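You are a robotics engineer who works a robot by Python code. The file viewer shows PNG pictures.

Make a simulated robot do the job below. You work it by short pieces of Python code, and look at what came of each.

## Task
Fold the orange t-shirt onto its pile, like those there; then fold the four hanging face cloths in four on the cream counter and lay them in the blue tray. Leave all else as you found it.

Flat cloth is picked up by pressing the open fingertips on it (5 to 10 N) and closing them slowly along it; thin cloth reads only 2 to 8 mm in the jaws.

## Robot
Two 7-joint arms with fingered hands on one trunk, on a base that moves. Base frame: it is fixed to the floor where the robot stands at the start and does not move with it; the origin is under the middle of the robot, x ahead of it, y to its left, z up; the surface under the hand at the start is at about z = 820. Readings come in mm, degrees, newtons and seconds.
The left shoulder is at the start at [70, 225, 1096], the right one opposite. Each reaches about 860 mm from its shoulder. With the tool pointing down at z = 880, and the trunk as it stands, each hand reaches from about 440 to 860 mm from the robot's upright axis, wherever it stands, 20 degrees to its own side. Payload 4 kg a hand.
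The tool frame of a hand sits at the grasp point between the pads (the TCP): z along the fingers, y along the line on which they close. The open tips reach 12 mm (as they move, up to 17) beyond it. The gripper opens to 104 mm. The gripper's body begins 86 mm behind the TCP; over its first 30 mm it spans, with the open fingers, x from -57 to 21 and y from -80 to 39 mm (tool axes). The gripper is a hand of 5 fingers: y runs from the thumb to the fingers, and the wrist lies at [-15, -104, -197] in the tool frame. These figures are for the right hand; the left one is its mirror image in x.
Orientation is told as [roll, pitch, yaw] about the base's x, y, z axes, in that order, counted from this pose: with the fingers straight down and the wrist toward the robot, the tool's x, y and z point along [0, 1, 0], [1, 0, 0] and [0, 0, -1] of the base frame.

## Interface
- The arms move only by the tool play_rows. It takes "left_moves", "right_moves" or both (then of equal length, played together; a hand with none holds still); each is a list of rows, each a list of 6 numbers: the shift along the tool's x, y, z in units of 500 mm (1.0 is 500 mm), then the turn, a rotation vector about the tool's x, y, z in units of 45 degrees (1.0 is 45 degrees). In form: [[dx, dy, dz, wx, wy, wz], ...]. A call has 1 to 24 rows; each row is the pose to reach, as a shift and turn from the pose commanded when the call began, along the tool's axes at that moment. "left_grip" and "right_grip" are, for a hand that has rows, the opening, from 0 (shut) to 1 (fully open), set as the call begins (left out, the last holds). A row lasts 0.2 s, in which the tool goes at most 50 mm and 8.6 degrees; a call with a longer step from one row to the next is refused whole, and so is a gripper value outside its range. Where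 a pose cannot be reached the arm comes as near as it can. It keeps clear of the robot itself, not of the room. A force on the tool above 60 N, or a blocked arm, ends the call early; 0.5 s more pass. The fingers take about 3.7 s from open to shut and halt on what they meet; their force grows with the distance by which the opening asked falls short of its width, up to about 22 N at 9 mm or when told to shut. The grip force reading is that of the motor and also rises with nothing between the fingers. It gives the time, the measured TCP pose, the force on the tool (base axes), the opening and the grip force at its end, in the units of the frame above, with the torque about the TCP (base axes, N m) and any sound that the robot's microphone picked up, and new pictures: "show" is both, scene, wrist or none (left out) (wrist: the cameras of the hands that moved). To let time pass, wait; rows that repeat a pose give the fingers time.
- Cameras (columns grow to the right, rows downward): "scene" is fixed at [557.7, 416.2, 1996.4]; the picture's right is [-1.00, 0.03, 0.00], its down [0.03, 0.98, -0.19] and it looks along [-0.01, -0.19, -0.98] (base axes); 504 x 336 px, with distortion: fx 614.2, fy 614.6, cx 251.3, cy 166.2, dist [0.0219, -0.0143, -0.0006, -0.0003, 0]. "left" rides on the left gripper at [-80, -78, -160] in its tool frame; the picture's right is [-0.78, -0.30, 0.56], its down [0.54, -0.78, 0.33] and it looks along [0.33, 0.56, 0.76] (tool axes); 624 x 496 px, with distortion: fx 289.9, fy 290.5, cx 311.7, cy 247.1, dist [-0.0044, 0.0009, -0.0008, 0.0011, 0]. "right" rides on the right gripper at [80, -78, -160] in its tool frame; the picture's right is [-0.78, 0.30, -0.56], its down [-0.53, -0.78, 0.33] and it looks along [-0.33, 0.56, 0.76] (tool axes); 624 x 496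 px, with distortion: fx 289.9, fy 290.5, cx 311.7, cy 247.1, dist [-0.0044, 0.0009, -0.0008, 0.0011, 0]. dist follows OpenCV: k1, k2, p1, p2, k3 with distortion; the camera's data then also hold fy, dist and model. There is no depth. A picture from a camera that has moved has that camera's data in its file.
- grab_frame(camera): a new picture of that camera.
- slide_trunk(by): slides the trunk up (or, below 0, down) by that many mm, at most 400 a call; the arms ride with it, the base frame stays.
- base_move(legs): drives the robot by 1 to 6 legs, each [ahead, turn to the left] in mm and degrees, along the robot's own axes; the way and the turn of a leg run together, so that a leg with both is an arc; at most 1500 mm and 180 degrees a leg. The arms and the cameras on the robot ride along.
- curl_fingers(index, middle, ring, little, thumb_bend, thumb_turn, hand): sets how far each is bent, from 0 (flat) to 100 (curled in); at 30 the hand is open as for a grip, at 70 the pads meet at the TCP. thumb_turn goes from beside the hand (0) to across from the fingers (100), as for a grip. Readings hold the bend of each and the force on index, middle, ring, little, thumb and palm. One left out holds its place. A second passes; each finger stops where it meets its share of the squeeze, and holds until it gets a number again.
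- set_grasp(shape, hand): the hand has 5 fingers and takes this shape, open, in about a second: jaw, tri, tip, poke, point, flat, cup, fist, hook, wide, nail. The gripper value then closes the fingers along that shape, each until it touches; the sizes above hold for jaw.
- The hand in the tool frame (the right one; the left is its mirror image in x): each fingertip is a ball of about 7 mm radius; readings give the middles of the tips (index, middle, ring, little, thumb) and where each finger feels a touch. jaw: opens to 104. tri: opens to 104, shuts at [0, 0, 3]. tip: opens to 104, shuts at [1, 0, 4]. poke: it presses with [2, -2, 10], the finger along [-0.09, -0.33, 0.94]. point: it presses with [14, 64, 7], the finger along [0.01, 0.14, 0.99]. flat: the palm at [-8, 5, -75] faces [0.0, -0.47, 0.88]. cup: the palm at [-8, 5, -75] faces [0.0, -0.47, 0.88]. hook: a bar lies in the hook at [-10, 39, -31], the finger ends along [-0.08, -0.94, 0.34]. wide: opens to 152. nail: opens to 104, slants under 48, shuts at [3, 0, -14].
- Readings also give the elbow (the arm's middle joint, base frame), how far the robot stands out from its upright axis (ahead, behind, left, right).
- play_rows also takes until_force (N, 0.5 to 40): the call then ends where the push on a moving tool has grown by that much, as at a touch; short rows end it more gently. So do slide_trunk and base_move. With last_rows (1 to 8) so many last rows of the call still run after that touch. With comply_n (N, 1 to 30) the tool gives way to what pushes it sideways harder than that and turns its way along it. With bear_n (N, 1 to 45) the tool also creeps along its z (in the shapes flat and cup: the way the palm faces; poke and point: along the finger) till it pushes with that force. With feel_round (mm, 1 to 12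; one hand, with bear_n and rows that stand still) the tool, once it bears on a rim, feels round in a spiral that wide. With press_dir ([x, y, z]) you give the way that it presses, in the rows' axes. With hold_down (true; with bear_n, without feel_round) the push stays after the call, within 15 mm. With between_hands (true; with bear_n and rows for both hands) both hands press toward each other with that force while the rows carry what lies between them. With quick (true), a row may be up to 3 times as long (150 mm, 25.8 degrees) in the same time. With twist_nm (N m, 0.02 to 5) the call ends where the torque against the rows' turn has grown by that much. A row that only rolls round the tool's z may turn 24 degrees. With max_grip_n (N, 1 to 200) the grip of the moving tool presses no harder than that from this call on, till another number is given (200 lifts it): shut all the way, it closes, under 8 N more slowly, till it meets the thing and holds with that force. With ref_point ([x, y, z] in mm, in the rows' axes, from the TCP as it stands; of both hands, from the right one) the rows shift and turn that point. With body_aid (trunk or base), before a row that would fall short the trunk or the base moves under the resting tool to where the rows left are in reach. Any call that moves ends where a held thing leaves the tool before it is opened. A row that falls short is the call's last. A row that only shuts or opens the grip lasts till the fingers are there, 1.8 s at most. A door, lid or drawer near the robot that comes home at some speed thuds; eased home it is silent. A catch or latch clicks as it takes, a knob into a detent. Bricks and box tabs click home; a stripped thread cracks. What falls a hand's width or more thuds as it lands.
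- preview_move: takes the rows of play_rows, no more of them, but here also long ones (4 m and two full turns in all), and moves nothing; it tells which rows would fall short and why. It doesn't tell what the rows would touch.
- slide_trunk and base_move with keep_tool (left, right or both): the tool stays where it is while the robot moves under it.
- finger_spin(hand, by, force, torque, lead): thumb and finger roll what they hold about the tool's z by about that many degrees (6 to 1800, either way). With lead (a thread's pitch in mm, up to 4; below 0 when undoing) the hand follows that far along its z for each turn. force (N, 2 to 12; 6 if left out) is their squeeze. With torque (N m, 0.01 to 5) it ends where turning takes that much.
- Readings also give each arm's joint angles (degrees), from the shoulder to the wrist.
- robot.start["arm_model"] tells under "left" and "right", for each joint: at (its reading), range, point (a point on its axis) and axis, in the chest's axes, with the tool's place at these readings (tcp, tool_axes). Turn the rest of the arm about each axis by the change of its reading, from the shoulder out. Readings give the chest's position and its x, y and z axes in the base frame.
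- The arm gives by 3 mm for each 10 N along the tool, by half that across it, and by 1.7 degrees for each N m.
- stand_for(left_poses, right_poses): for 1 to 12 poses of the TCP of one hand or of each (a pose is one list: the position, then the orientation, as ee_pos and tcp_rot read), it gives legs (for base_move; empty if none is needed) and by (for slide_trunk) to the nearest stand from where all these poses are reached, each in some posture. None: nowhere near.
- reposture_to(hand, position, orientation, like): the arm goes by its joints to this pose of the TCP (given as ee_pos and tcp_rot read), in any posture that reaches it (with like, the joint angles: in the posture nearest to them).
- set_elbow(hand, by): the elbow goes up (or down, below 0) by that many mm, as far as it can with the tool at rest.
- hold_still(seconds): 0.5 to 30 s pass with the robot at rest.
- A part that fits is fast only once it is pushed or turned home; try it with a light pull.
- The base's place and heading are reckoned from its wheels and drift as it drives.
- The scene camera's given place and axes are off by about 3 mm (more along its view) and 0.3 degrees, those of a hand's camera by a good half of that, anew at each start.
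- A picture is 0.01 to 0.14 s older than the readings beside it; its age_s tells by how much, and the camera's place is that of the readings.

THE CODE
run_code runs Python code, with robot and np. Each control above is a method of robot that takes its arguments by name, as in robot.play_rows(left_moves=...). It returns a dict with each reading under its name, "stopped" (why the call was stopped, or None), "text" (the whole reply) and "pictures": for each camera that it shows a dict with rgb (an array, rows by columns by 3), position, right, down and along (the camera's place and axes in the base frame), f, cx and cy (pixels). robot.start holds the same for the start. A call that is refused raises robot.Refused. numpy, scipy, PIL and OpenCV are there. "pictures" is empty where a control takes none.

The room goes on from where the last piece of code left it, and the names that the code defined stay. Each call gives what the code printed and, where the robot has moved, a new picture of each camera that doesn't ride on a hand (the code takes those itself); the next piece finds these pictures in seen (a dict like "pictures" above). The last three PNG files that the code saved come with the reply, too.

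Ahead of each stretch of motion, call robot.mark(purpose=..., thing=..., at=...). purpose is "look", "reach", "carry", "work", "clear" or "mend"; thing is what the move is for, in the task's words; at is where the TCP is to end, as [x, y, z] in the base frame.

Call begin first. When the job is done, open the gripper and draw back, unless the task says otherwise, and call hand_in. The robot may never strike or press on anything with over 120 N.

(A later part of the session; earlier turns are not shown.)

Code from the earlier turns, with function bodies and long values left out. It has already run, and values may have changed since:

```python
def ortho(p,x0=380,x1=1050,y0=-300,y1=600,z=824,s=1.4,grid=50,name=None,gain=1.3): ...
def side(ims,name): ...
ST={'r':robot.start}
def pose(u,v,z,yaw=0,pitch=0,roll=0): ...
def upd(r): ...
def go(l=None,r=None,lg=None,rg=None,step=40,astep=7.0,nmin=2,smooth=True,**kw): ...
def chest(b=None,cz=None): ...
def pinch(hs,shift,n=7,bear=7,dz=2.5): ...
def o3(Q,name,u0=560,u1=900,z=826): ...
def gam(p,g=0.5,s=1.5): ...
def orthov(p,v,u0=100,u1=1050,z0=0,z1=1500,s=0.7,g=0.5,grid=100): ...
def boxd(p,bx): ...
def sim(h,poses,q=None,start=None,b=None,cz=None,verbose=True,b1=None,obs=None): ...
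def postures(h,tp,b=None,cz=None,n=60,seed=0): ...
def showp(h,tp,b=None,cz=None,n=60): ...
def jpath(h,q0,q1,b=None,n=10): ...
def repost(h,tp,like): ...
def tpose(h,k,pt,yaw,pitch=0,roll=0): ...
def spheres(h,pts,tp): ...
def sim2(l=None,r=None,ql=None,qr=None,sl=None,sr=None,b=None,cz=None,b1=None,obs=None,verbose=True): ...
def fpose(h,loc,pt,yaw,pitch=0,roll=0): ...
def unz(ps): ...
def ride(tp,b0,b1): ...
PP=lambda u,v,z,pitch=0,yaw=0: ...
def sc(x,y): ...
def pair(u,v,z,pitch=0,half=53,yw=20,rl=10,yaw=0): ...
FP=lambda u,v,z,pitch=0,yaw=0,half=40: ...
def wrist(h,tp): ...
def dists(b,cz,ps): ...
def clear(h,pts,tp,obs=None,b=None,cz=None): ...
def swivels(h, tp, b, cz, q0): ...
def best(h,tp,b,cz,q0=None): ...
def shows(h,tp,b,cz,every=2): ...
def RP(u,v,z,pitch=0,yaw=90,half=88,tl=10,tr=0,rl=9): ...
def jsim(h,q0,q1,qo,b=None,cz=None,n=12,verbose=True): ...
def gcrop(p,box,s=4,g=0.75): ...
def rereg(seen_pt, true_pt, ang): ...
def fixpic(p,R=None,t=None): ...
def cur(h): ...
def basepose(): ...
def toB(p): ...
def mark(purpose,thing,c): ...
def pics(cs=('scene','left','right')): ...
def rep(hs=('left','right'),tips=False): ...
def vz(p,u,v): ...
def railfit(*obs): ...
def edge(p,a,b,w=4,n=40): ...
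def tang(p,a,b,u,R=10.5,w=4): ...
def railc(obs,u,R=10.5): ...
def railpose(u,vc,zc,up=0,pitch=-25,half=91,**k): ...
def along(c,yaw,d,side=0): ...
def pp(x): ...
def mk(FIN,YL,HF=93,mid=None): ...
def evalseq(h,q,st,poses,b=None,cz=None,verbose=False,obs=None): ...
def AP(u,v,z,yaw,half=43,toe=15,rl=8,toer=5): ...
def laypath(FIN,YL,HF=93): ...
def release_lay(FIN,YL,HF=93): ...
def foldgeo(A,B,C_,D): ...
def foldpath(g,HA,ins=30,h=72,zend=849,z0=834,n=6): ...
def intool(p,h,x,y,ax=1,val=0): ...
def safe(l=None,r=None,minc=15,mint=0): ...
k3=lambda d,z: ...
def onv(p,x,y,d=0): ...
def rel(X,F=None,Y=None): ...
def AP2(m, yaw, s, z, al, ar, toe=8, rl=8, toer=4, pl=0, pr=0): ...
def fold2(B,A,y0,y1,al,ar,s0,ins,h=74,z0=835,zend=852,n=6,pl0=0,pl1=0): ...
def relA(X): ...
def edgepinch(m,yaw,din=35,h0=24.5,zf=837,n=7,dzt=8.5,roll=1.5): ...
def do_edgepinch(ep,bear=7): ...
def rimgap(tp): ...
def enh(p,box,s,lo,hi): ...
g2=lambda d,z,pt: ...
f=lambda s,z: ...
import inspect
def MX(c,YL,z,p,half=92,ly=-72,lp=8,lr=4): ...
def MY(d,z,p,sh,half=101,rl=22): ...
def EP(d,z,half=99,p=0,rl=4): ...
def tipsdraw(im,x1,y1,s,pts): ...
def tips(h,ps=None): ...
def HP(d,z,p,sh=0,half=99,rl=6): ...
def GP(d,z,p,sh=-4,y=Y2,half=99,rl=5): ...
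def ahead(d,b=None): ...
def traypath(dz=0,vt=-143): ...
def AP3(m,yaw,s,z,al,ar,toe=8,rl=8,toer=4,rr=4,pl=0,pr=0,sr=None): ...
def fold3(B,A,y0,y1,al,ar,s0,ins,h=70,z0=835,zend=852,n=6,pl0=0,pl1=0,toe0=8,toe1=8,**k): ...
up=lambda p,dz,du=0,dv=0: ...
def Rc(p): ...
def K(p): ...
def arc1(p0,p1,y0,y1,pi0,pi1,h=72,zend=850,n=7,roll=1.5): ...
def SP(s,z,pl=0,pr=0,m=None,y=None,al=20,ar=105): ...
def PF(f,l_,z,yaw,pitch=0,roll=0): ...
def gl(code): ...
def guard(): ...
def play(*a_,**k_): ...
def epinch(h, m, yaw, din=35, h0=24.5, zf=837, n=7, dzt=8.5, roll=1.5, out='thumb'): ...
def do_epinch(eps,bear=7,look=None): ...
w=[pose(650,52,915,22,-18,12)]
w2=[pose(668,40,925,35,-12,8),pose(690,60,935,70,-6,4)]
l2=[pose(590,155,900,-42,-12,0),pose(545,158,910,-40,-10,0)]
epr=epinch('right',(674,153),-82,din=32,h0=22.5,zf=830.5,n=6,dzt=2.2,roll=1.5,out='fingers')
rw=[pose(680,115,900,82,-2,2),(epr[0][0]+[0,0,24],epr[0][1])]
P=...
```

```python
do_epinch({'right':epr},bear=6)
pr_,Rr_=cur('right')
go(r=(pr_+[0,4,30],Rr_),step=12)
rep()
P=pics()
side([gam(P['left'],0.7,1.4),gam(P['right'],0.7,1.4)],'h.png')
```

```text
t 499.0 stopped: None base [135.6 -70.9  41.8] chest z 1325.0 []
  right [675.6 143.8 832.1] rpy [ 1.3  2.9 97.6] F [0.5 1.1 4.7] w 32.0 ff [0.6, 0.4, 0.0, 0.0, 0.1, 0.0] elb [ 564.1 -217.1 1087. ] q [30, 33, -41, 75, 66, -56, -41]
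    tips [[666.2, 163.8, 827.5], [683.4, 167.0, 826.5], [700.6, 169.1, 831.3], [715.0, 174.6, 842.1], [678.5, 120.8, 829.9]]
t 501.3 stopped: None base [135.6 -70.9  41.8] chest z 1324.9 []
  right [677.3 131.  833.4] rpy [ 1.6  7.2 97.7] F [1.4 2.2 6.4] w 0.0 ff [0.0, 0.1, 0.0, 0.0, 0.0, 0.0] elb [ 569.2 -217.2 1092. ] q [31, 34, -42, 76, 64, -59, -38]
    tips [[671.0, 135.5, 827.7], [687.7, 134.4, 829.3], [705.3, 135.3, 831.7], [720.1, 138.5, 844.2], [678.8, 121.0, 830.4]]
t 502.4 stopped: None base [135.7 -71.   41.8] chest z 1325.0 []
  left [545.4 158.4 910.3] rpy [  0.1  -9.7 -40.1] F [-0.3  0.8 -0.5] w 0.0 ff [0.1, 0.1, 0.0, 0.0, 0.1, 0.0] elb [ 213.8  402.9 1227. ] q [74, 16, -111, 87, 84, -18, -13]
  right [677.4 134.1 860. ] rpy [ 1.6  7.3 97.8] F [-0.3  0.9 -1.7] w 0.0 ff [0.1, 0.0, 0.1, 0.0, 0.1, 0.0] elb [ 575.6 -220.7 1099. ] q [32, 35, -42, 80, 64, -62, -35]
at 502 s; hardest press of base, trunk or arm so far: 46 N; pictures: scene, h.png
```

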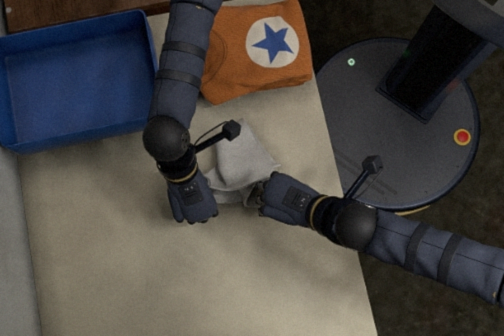

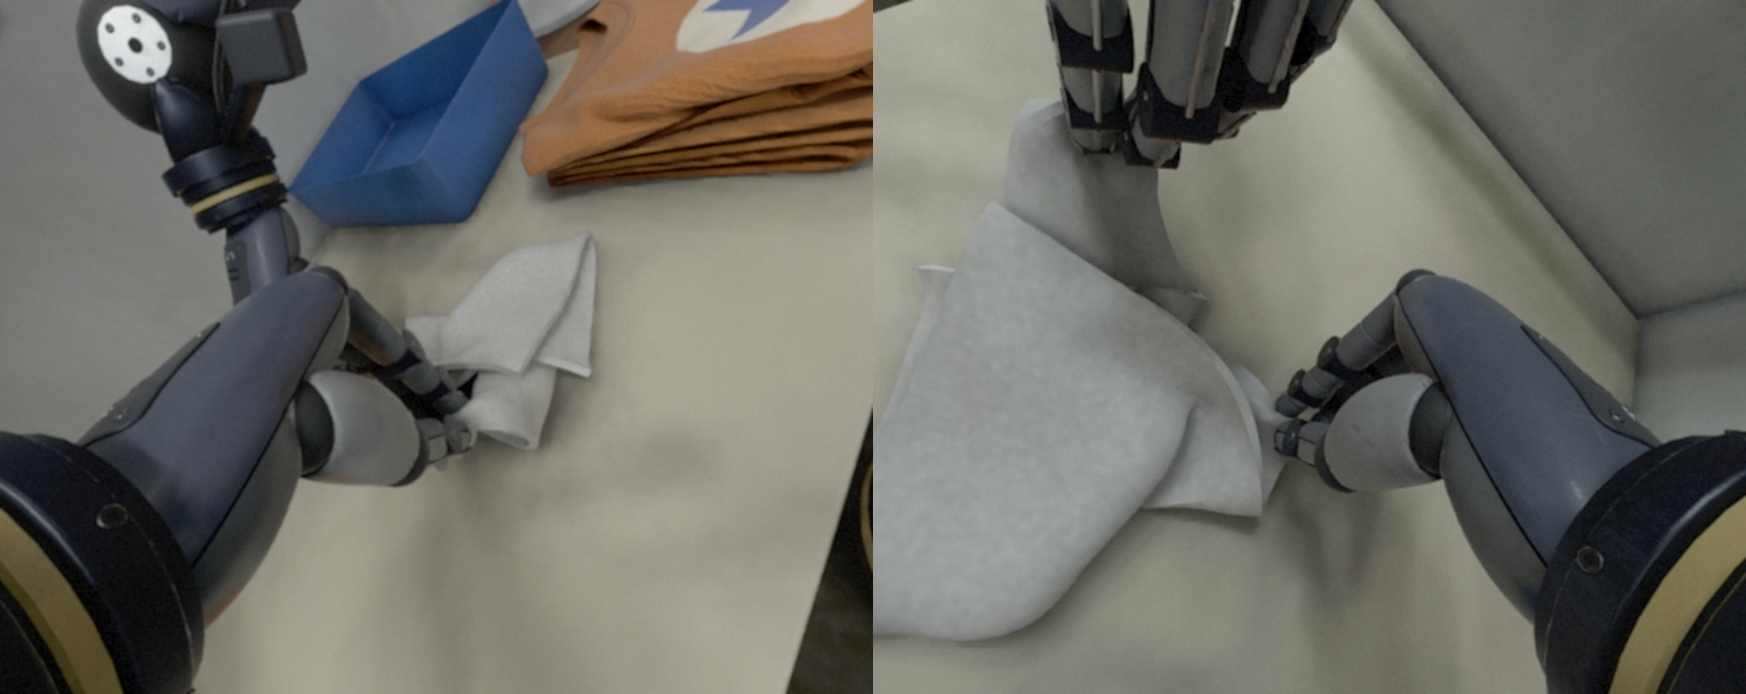

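```python
FIN,YL=(572,178),34
def HP(d,z,p,sh=0,half=112,rl=6): return RP(*along(FIN,YL,d,sh),z,p,YL,half=half,rl=rl,tl=5)
fin_=HP(150,1090,-24,0,half=110)
lw=[pose(555,205,975,-22,-12,-2),pose(590,295,1045,8,-18,-4),fin_[0]]
rw=[pose(700,140,955,78,-3,3),pose(730,155,1040,52,-15,5),fin_[1]]
print([round(float(np.linalg.norm(a_[0]-b_[0]))) for a_,b_ in zip(lw,rw)])
if safe(lw,rw):
    mark('mend','beige face cloth',fin_[1])
    go(lw,rw,step=28)
rep()
P=pics()
side([gam(P['left'],0.7,1.4),gam(P['right'],0.7,1.4)],'h.png')
```

```text
[160, 198, 220]
left end q [67, 22, -77, 94, 17, -60, 68] elb [ 182.  415. 1205.] err 0 {}
right end q [27, 32, -22, 112, 10, -69, 41] elb [ 558. -221. 1080.] err 0 {}
t 505.3 stopped: None base [135.6 -70.9  41.8] chest z 1325.5 []
  left [ 634.5  353.4 1090.8] rpy [ -4.  -24.1  28.7] F [-0.   0.5 -0.1] w 0.0 ff [0.0, 0.1, 0.0, 0.1, 0.1, 0.0] elb [ 180.8  411.4 1198. ] q [65, 22, -74, 94, 16, -60, 66]
  right [ 757.3  171.  1090.2] rpy [  6.2 -24.   34.1] F [-1.5  1.5 -0.6] w 0.0 ff [0.1, 0.0, 0.0, 0.0, 0.1, 0.1] elb [ 554.4 -219.  1079. ] q [27, 31, -22, 112, 10, -69, 40]
at 506 s; hardest press of base, trunk or arm so far: 46 N; pictures: scene, h.png
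```

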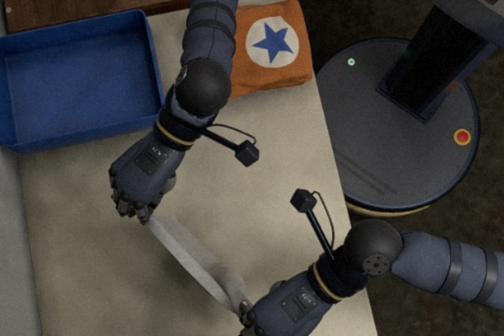

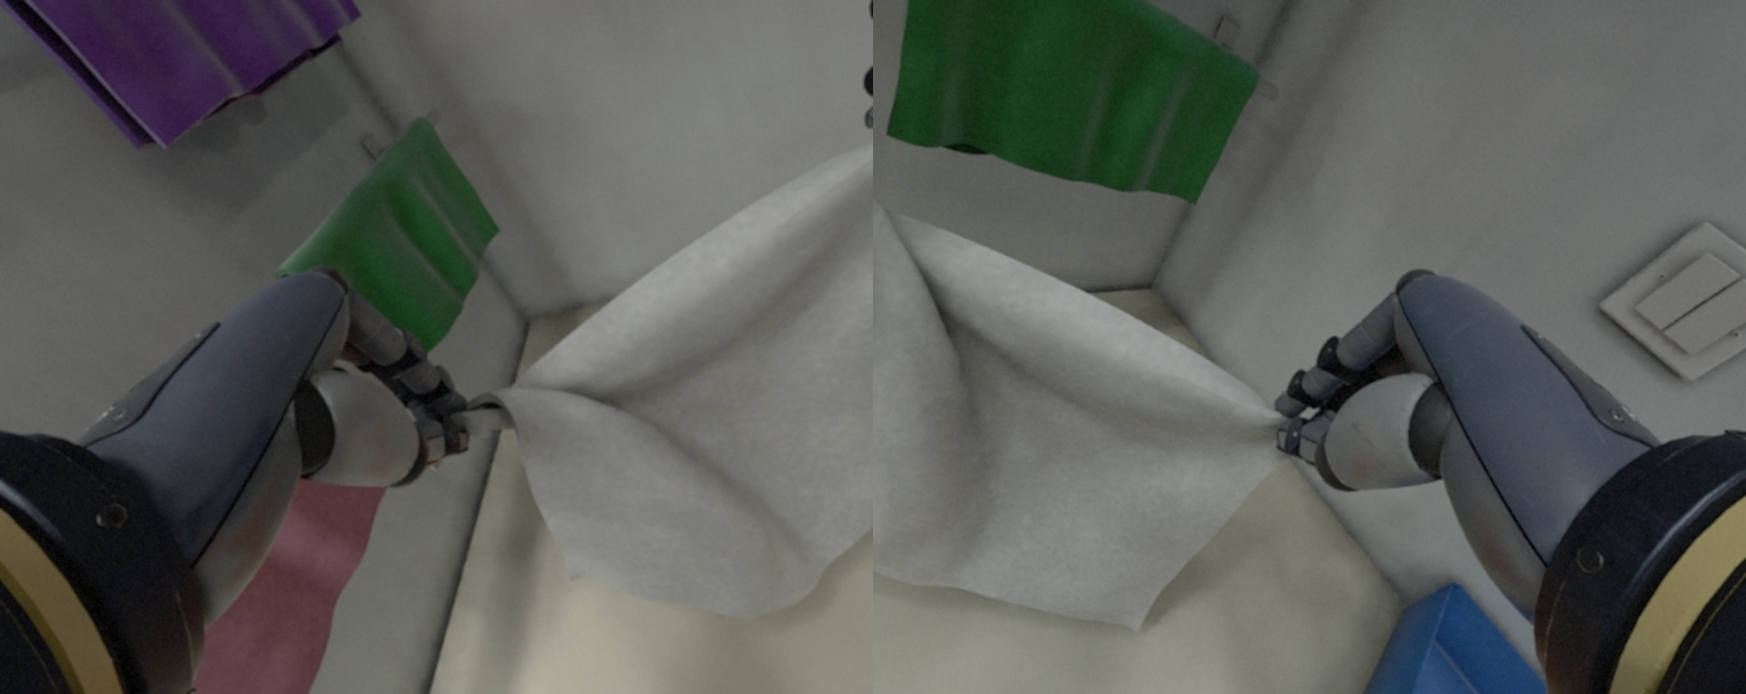

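```python
def HQ(d,z,pl,pr,sh=0,half=111): return HP(d,z,pl,sh,half)[0],HP(d,z,pr,sh,half)[1]
seq=[HQ(182,1072,-25,-25,0),HQ(135,1030,-24,-22,5),HQ(55,952,-22,-18,12),HQ(-20,880,-20,-14,18),HQ(-52,848,-18,-12,20)]
if safe(*unz(seq)):
    mark('mend','beige face cloth',seq[-1][0])
    go(*unz(seq),step=26)
rep()
P=pics()
side([gam(P['left'],0.7,1.4),gam(P['right'],0.7,1.4)],'h.png')
ortho(P['scene'],400,840,0,440,z=824,s=2.2,name='o.png')
```

```text
left end q [32, 32, -85, 105, -20, -58, 87] elb [  47.  367. 1082.] err 0 {}
right end q [-13, 28, -26, 116, -16, -52, 55] elb [ 398. -335. 1033.] err 0 {'pile': 32}
t 512.7 stopped: None base [135.7 -71.   41.8] chest z 1325.6 []
  left [455.1 258.2 847.7] rpy [ -4.3 -18.   28.7] F [1.4 0.4 2.7] w 0.0 ff [0.0, 0.0, 0.1, 0.0, 0.0, 0.0] elb [  46.7  367.1 1083. ] q [33, 32, -85, 105, -20, -58, 87]
  right [579.9  72.9 847.4] rpy [  5.8 -12.1  34.3] F [-2.   1.9  1.3] w 0.0 ff [0.0, 0.0, 0.1, 0.0, 0.1, 0.1] elb [ 395.9 -334.7 1033. ] q [-13, 28, -26, 115, -16, -52, 54]
at 513 s; hardest press of base, trunk or arm so far: 46 N; pictures: scene, h.png, o.png
```

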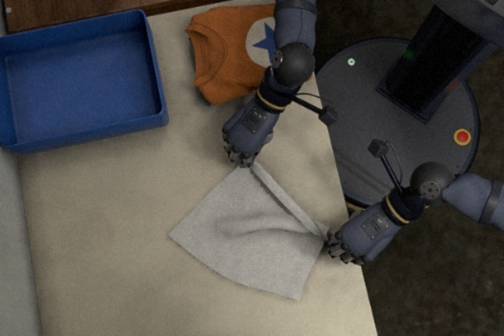

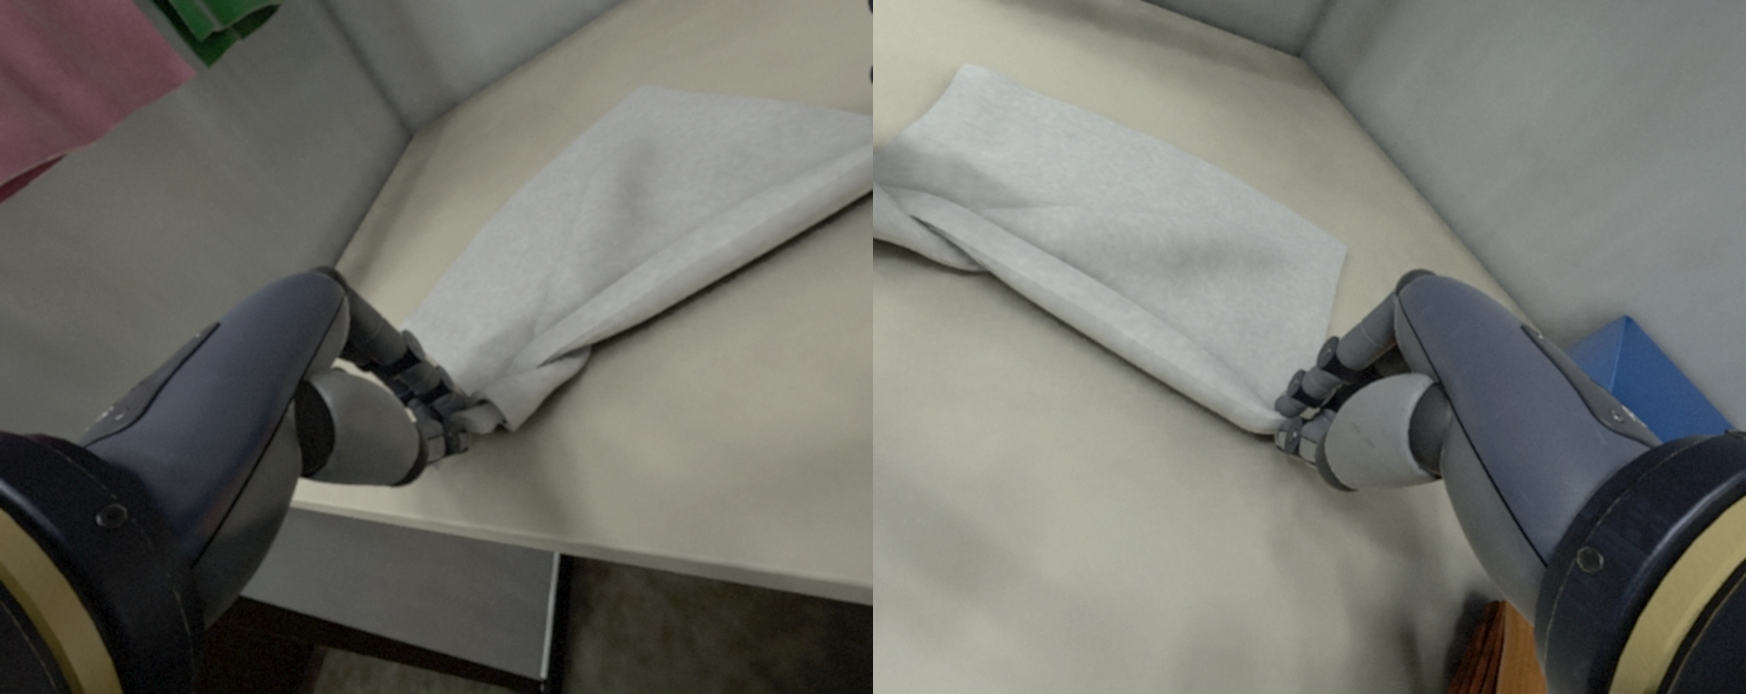

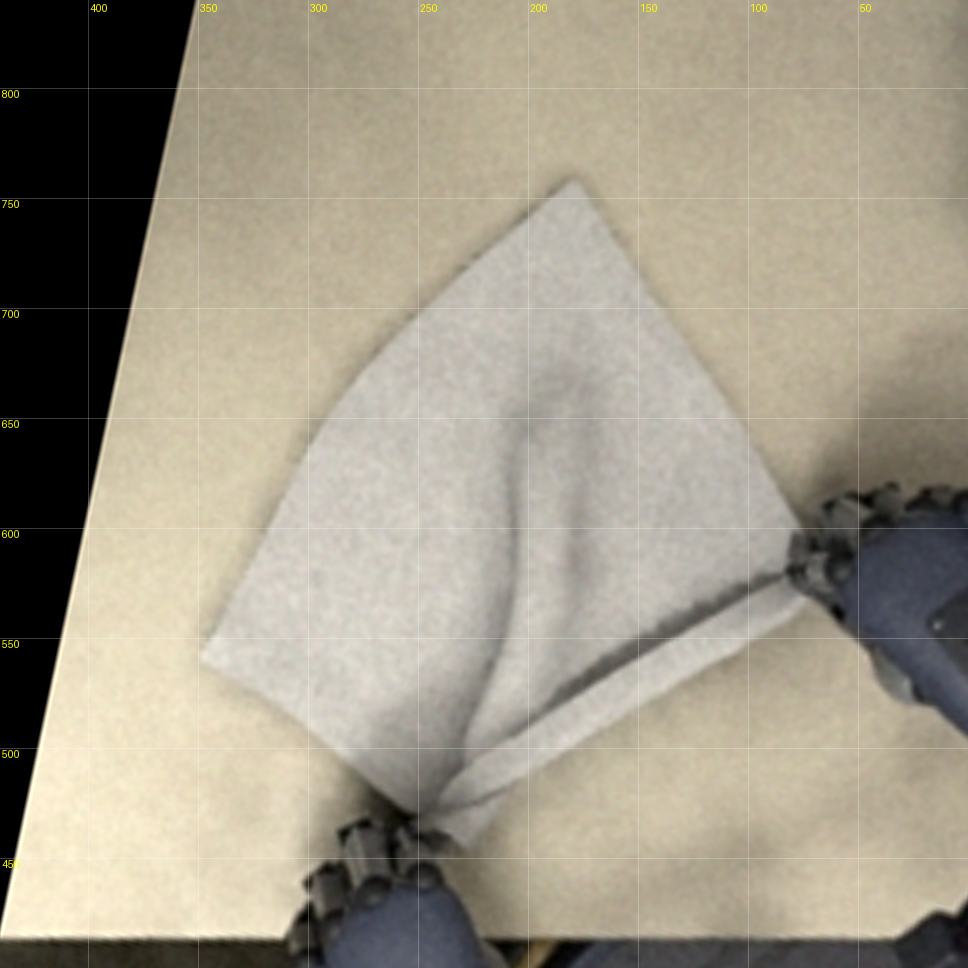

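```python
epl=epinch('left',(562,336.5),58+180,din=30,h0=21,zf=830.5,n=5,dzt=2.2,roll=-3,out='fingers')
epr=epinch('right',(742.5,195.5),43+180,din=30,h0=21,zf=830.5,n=5,dzt=2.2,roll=3,out='fingers')
a1=[HQ(-54,851,-18,-12,20)];a2=[HQ(-62,890,-14,-10,20)]
lw=[pose(500,300,900,45,-6,-4),(epl[0][0]+[0,0,26],epl[0][1])];rw=[pose(680,145,900,40,-4,4),(epr[0][0]+[0,0,26],epr[0][1])]
if safe(unz(a1+a2)[0]+lw+[epl[0],epl[-1]],unz(a1+a2)[1]+rw+[epr[0],epr[-1]]):
    mark('mend','beige face cloth',epr[-1])
    go(*unz(a1),lg=0.26,rg=0.26,nmin=5)
    go(*unz(a2),step=20)
    P=pics()
    side([gam(P['left'],0.7,1.4),gam(P['right'],0.7,1.4)],'h.png')
    ortho(P['scene'],400,840,0,440,z=824,s=2.2,name='o.png')
rep()
```

```text
left end q [45, 10, -72, 70, 17, -72, 80] elb [ 189.  328. 1097.] err 0 {'torso': 34}
right end q [30, 22, -33, 72, 24, -60, 24] elb [ 538. -162. 1064.] err 0 {}
t 515.8 stopped: None base [135.7 -71.   41.8] chest z 1325.8 []
  left [447.1 251.7 890.3] rpy [ -4.6 -13.8  28.8] F [-1.   0.8 -0.3] w 28.2 ff [0.1, 0.0, 0.1, 0.0, 0.1, 0.0] elb [  51.7  384.5 1101. ] q [37, 34, -84, 113, -9, -65, 82]
  right [571.2  67.7 889.7] rpy [ 6.2 -9.8 34. ] F [ 0.1  2.3 -0.8] w 27.5 ff [0.1, 0.0, 0.1, 0.0, 0.0, 0.0] elb [ 409.1 -339.8 1039. ] q [-12, 30, -26, 124, -10, -61, 52]
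at 516 s; hardest press of base, trunk or arm so far: 46 N; pictures: scene, h.png, o.png
```

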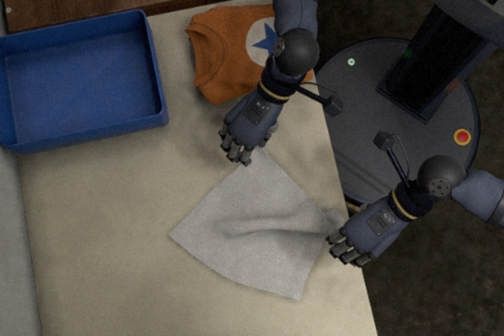

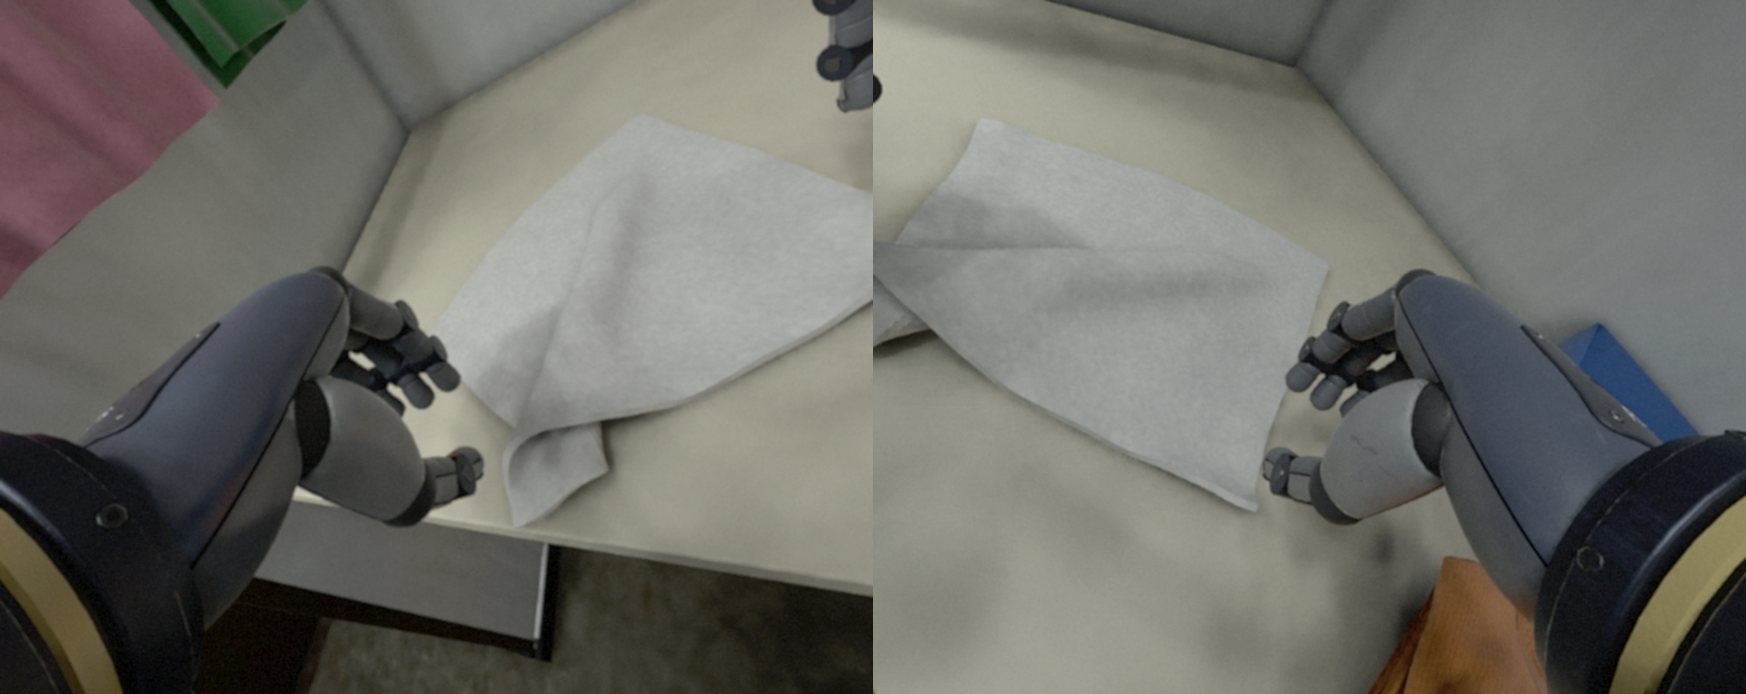

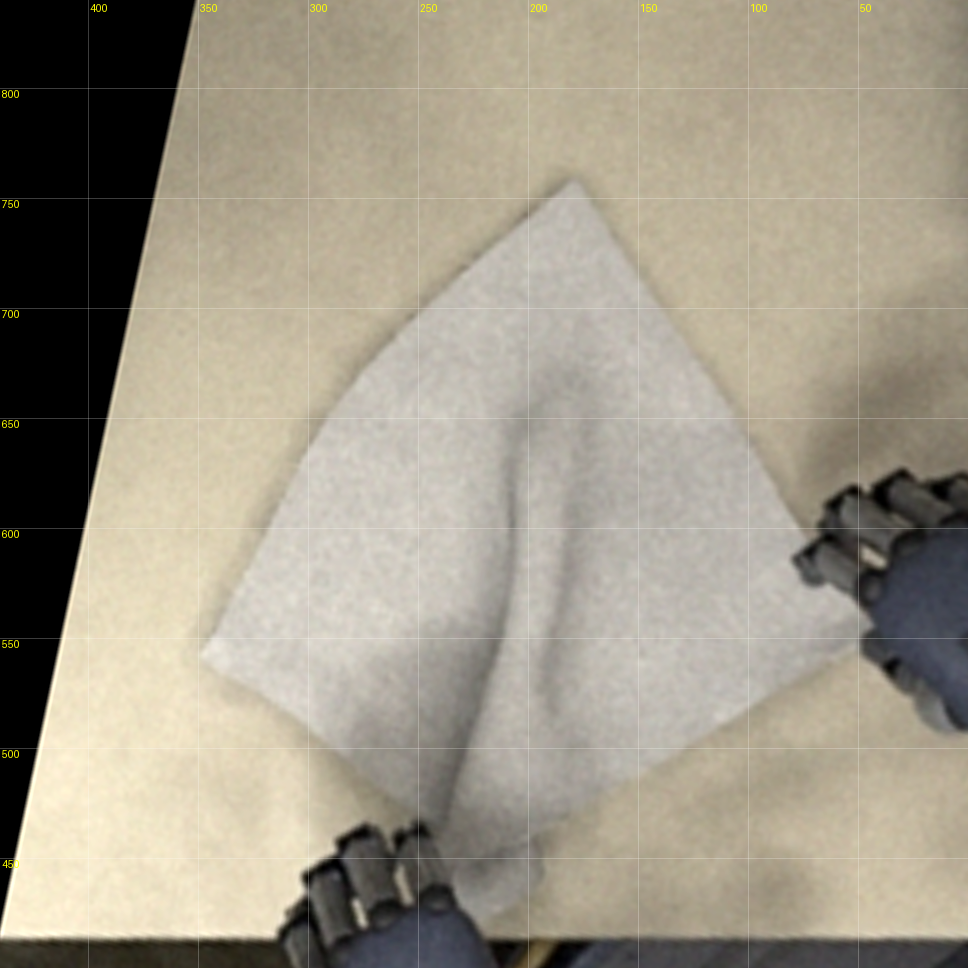

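```python
go(lw,rw,step=34)
P=pics(('left','right'))
a=tipsdraw(ortho(P['left'],490,630,260,400,z=824,s=5,grid=20,gain=1.5),630,400,5,tips('left',epl[0]))
b=tipsdraw(ortho(P['right'],670,810,120,260,z=824,s=5,grid=20,gain=1.6),810,260,5,tips('right',epr[0]))
side([a,b],'o.png');rep()
```

```text
t 518.0 stopped: None base [135.6 -70.9  41.8] chest z 1325.7 []
  left [556.4 328.3 859.6] rpy [-3.1  3.1 58. ] F [-0.8  1.9 -0.9] w 28.2 ff [0.0, 0.0, 0.0, 0.0, 0.0, 0.0] elb [ 185.9  334.4 1102. ] q [46, 11, -72, 74, 13, -75, 81]
  right [736.  189.3 859.1] rpy [ 3.1  3.  42.9] F [-0.1  0.5  0.8] w 27.5 ff [0.0, 0.1, 0.0, 0.0, 0.0, 0.0] elb [ 536.6 -166.7 1064. ] q [30, 22, -31, 75, 22, -60, 24]
at 518 s; hardest press of base, trunk or arm so far: 46 N; pictures: scene, o.png
```

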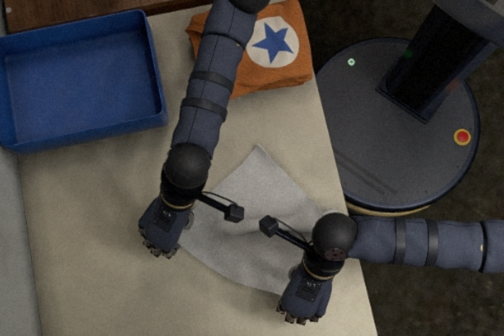

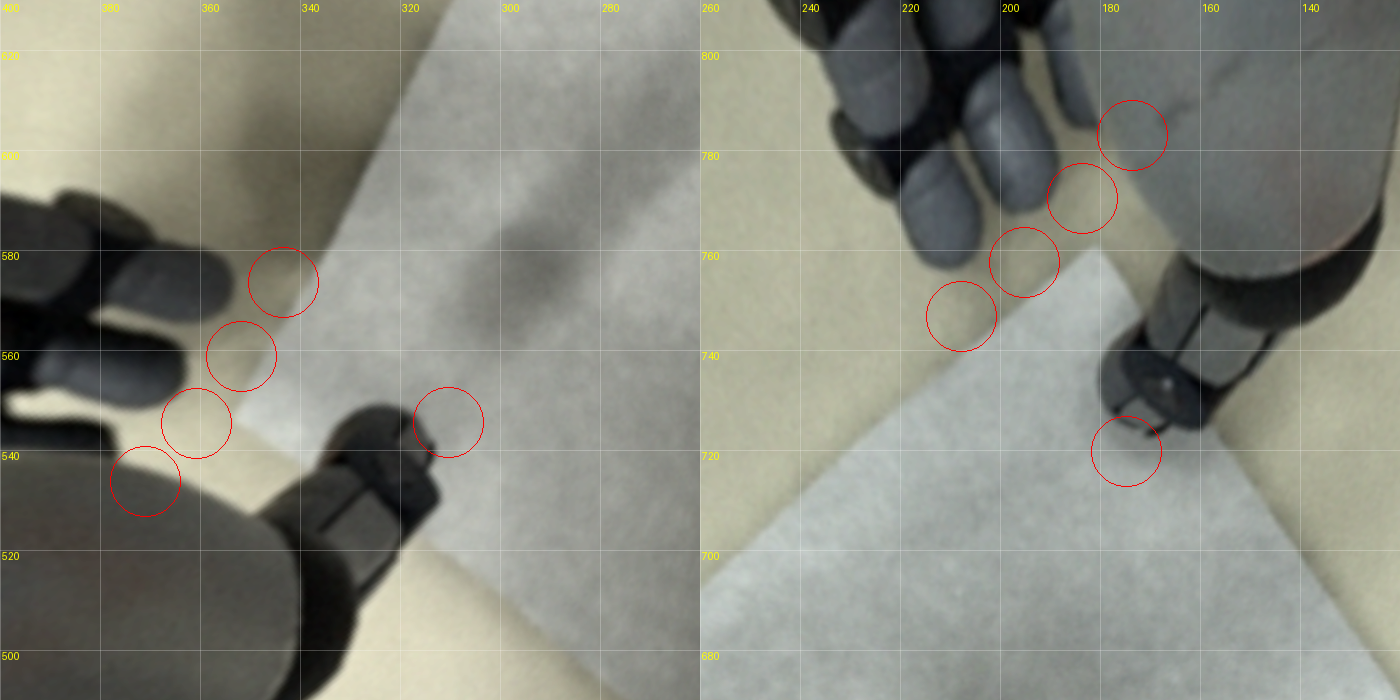

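```python
epl=epinch('left',(565,341),58+180,din=30,h0=21,zf=830.5,n=5,dzt=2.2,roll=-3,out='fingers')
epr=epinch('right',(744.5,197.5),43+180,din=30,h0=21,zf=830.5,n=5,dzt=2.2,roll=3,out='fingers')
do_epinch({'left':epl,'right':epr},bear=6)
d_=np.linalg.norm(cur('left')[0]-cur('right')[0]);print(d_)
P=pics(('left','right'))
side([gcrop(P['left'],(230,210,450,400),4,0.6),gcrop(P['right'],(170,210,390,400),4,0.6)],'h.png')
```

```text
t 520.1 stopped: None base [135.7 -71.   41.8] chest z 1325.4 []
  left [561.7 333.9 832.7] rpy [-3.1  2.7 57.9] F [1.4 1.1 6.8] w 28.6 ff [0.0, 3.9, 0.0, 0.0, 0.0, 0.0] elb [ 192.1  325.8 1099. ] q [46, 9, -73, 68, 13, -69, 82]
    tips [[577.9, 348.1, 828.8], [563.0, 356.0, 828.3], [549.7, 365.6, 829.8], [538.1, 375.9, 842.4], [549.9, 315.3, 831.3]]
  right [737.5 191.8 832.2] rpy [ 3.1  2.9 42.9] F [-0.4  1.5  5.2] w 27.9 ff [0.0, 0.3, 0.0, 0.1, 0.1, 0.0] elb [ 532.3 -158.6 1061. ] q [29, 20, -32, 70, 21, -55, 24]
    tips [[748.2, 210.0, 826.9], [758.9, 197.3, 826.9], [771.9, 185.8, 829.7], [784.4, 175.6, 840.3], [721.1, 177.0, 830.2]]
t 522.2 stopped: None base [135.6 -70.9  41.8] chest z 1325.3 []
  left [554.3 322.7 833.1] rpy [-3.3  7.5 58. ] F [-0.6  0.9  5.3] w 0.0 ff [0.7, 0.2, 0.0, 0.0, 0.0, 0.0] elb [ 191.4  327.  1099. ] q [45, 9, -71, 68, 17, -71, 79]
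    tips [[562.0, 323.3, 827.6], [546.8, 332.3, 828.2], [530.6, 338.1, 831.0], [518.2, 347.2, 843.0], [550.6, 313.9, 830.9]]
  right [729.1 183.6 832.8] rpy [ 2.8  7.4 43.4] F [0.6 2.7 3.9] w 0.0 ff [0.1, 0.0, 0.0, 0.1, 0.0, 0.0] elb [ 535.9 -156.3 1065. ] q [30, 20, -32, 70, 24, -60, 22]
    tips [[730.9, 191.1, 828.4], [740.2, 178.4, 827.6], [747.5, 162.3, 831.2], [761.0, 154.3, 842.5], [722.2, 176.7, 830.6]]
223.4085719035866
at 522 s; hardest press of base, trunk or arm so far: 46 N; pictures: scene, h.png
```

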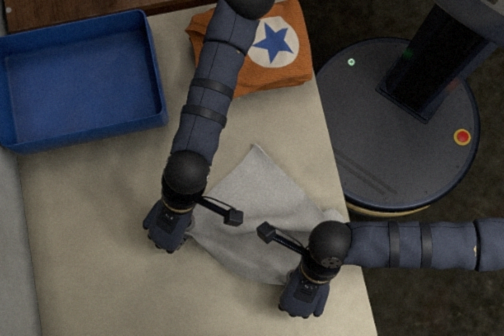

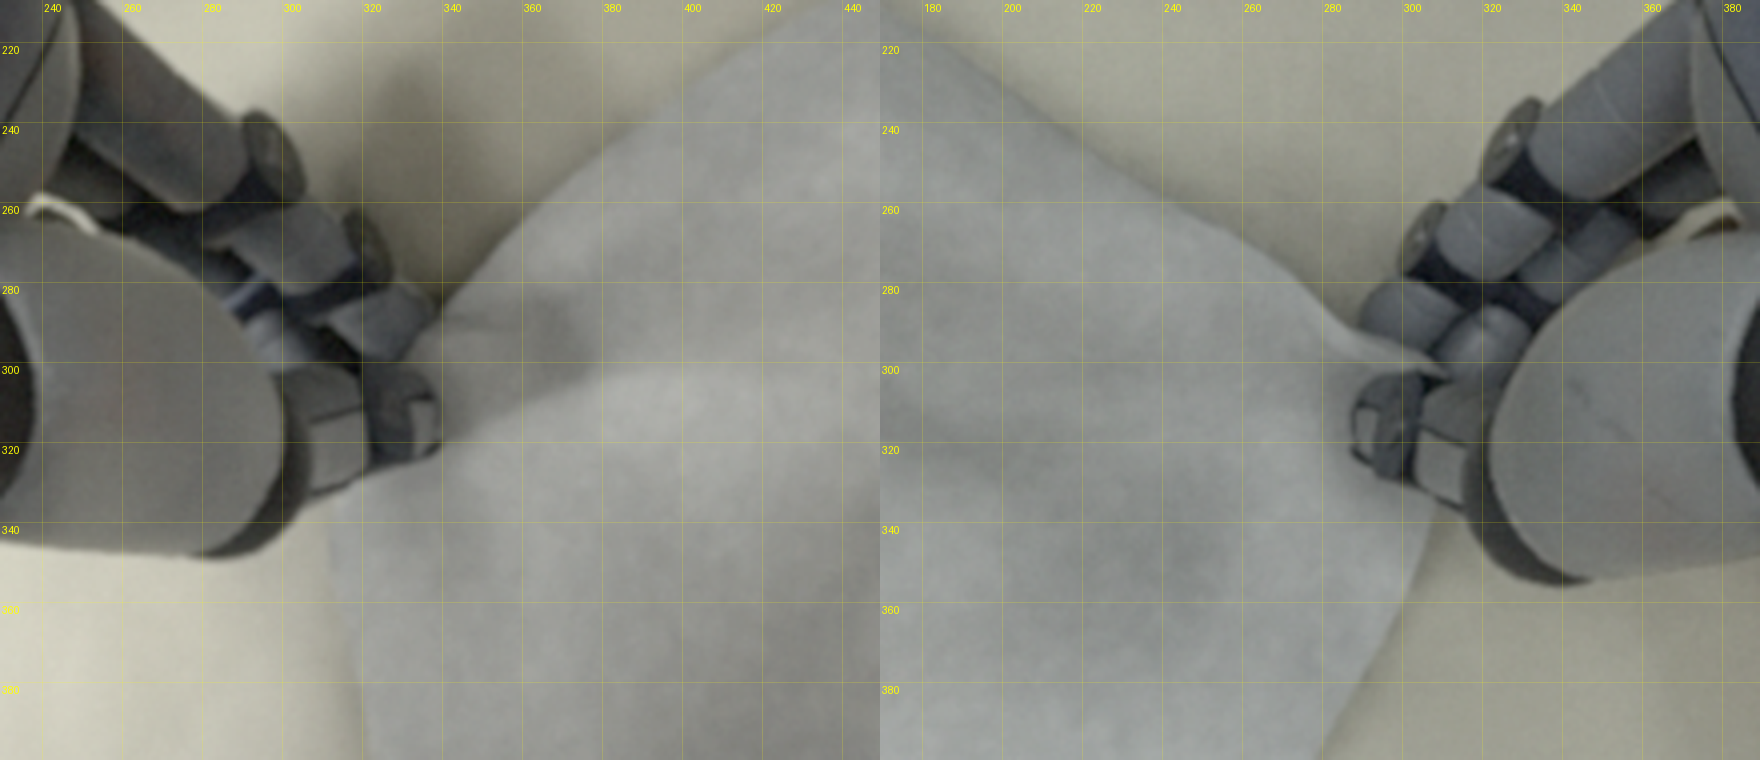

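```python
def HR(c_,y_,z,p,half=112): return RP(*c_,z,p,y_,half=half,rl=5,tl=3)
seq=[HR((638,249),50,870,4),HR((648,250),46,940,-6,113),HR((675,258),39,1025,-17,114),HP(150,1082,-24,0,half=114)]
if safe(*unz(seq)):
    go(*unz(seq[:1]),step=16)
    P=pics(('left','right'));side([gam(P['left'],0.7,1.2),gam(P['right'],0.7,1.2)],'h0.png')
    if ST['ok']: go(*unz(seq[1:]),step=28)
rep()
P=pics()
side([gam(P['left'],0.7,1.4),gam(P['right'],0.7,1.4)],'h.png')
```

```text
left end q [61, 21, -70, 94, 14, -61, 63] elb [ 177.  405. 1179.] err 0 {}
right end q [25, 30, -20, 112, 9, -68, 38] elb [ 547. -219. 1070.] err 0 {}
t 526.1 stopped: None base [135.6 -70.9  41.8] chest z 1325.7 []
  left [ 632.6  357.2 1082.4] rpy [ -4.2 -23.8  28.9] F [-2.   1.1  0.3] w 0.0 ff [0.1, 0.0, 0.1, 0.1, 0.0, 0.0] elb [ 175.7  402.4 1177. ] q [60, 21, -69, 93, 14, -60, 62]
  right [ 760.   166.5 1082.4] rpy [  6.1 -23.9  34.1] F [-0.4  1.  -1.3] w 0.0 ff [0.1, 0.0, 0.0, 0.1, 0.0, 0.0] elb [ 542.5 -217.3 1069. ] q [24, 29, -19, 112, 9, -68, 36]
at 527 s; hardest press of base, trunk or arm so far: 46 N; pictures: scene, h0.png, h.png
```

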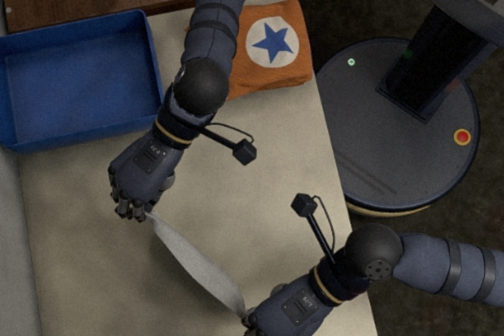

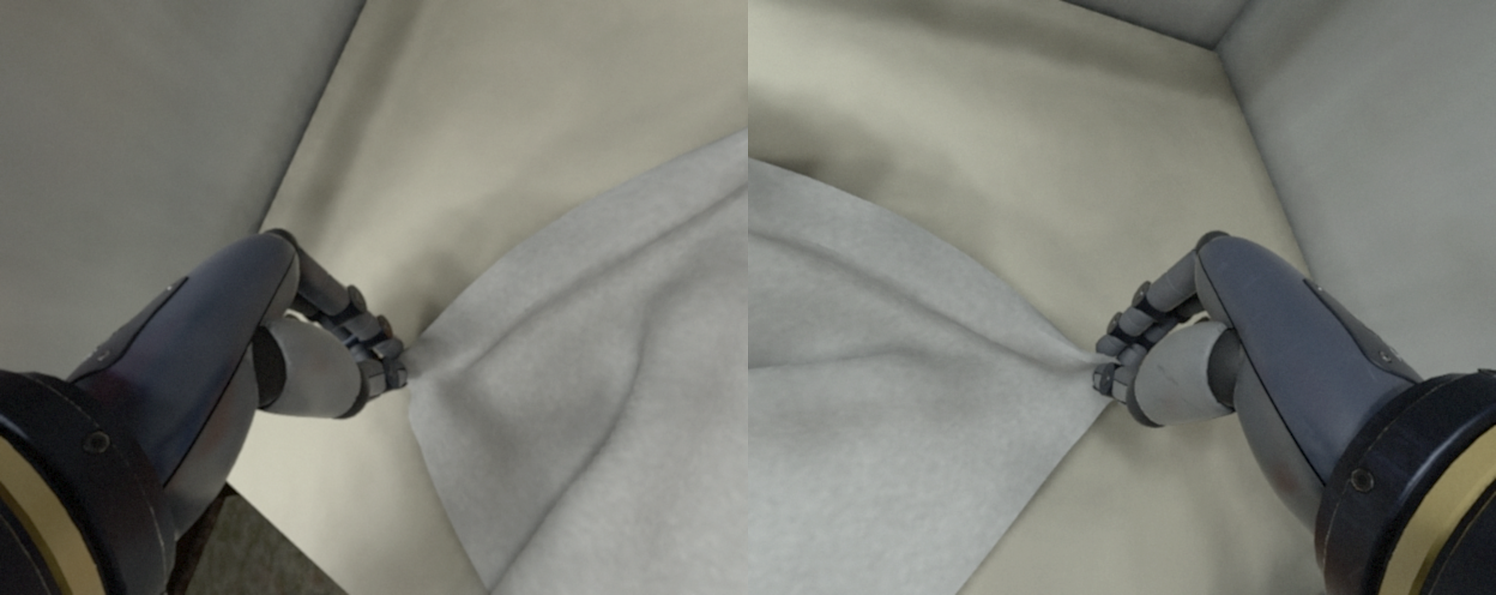

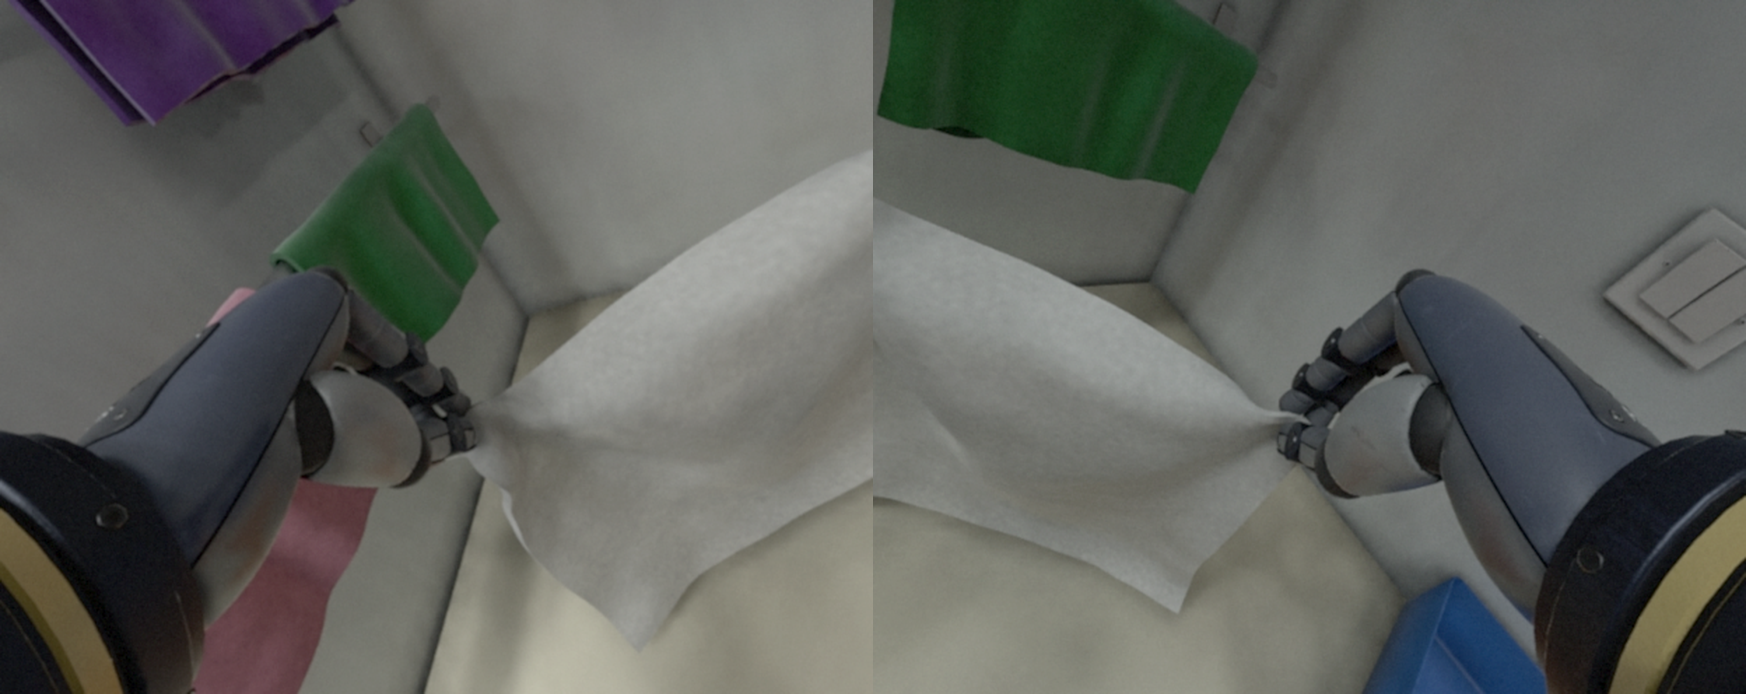

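```python
FIN,YL=(560,180),34
seq=[HP(172,1067,-24,-5,114),HP(125,1042,-21,-4,114),HP(60,990,-15,-3,114),HP(5,946,-10,-2,114),HP(-22,931,-7,-2,114)]
if safe(*unz(seq)):
    mark('work','beige face cloth',seq[-1][1])
    go(*unz(seq),step=24)
rep()
P=pics()
side([gam(P['left'],0.7,1.4),gam(P['right'],0.7,1.4)],'h.png')
ortho(P['scene'],420,800,0,400,z=824,s=2.4,name='o.png')
```

```text
left end q [42, 31, -77, 113, 9, -70, 71] elb [  86.  390. 1111.] err 0 {}
right end q [-5, 31, -20, 126, 2, -70, 45] elb [ 442. -321. 1039.] err 0 {}
t 532.1 stopped: None base [135.7 -71.   41.8] chest z 1326.0 []
  left [478.5 261.6 930. ] rpy [-5.5 -7.1 29. ] F [0.7 0.4 1. ] w 0.0 ff [0.0, 0.1, 0.0, 0.1, 0.0, 0.1] elb [  85.   391.2 1113. ] q [43, 31, -77, 112, 9, -69, 72]
  right [607.6  72.6 929.7] rpy [ 5.7 -7.3 33.8] F [0.9 1.7 0.9] w 0.0 ff [0.1, 0.1, 0.0, 0.0, 0.0, 0.1] elb [ 442.1 -320.6 1040. ] q [-5, 31, -21, 126, 2, -70, 46]
at 532 s; hardest press of base, trunk or arm so far: 46 N; pictures: scene, h.png, o.png
```

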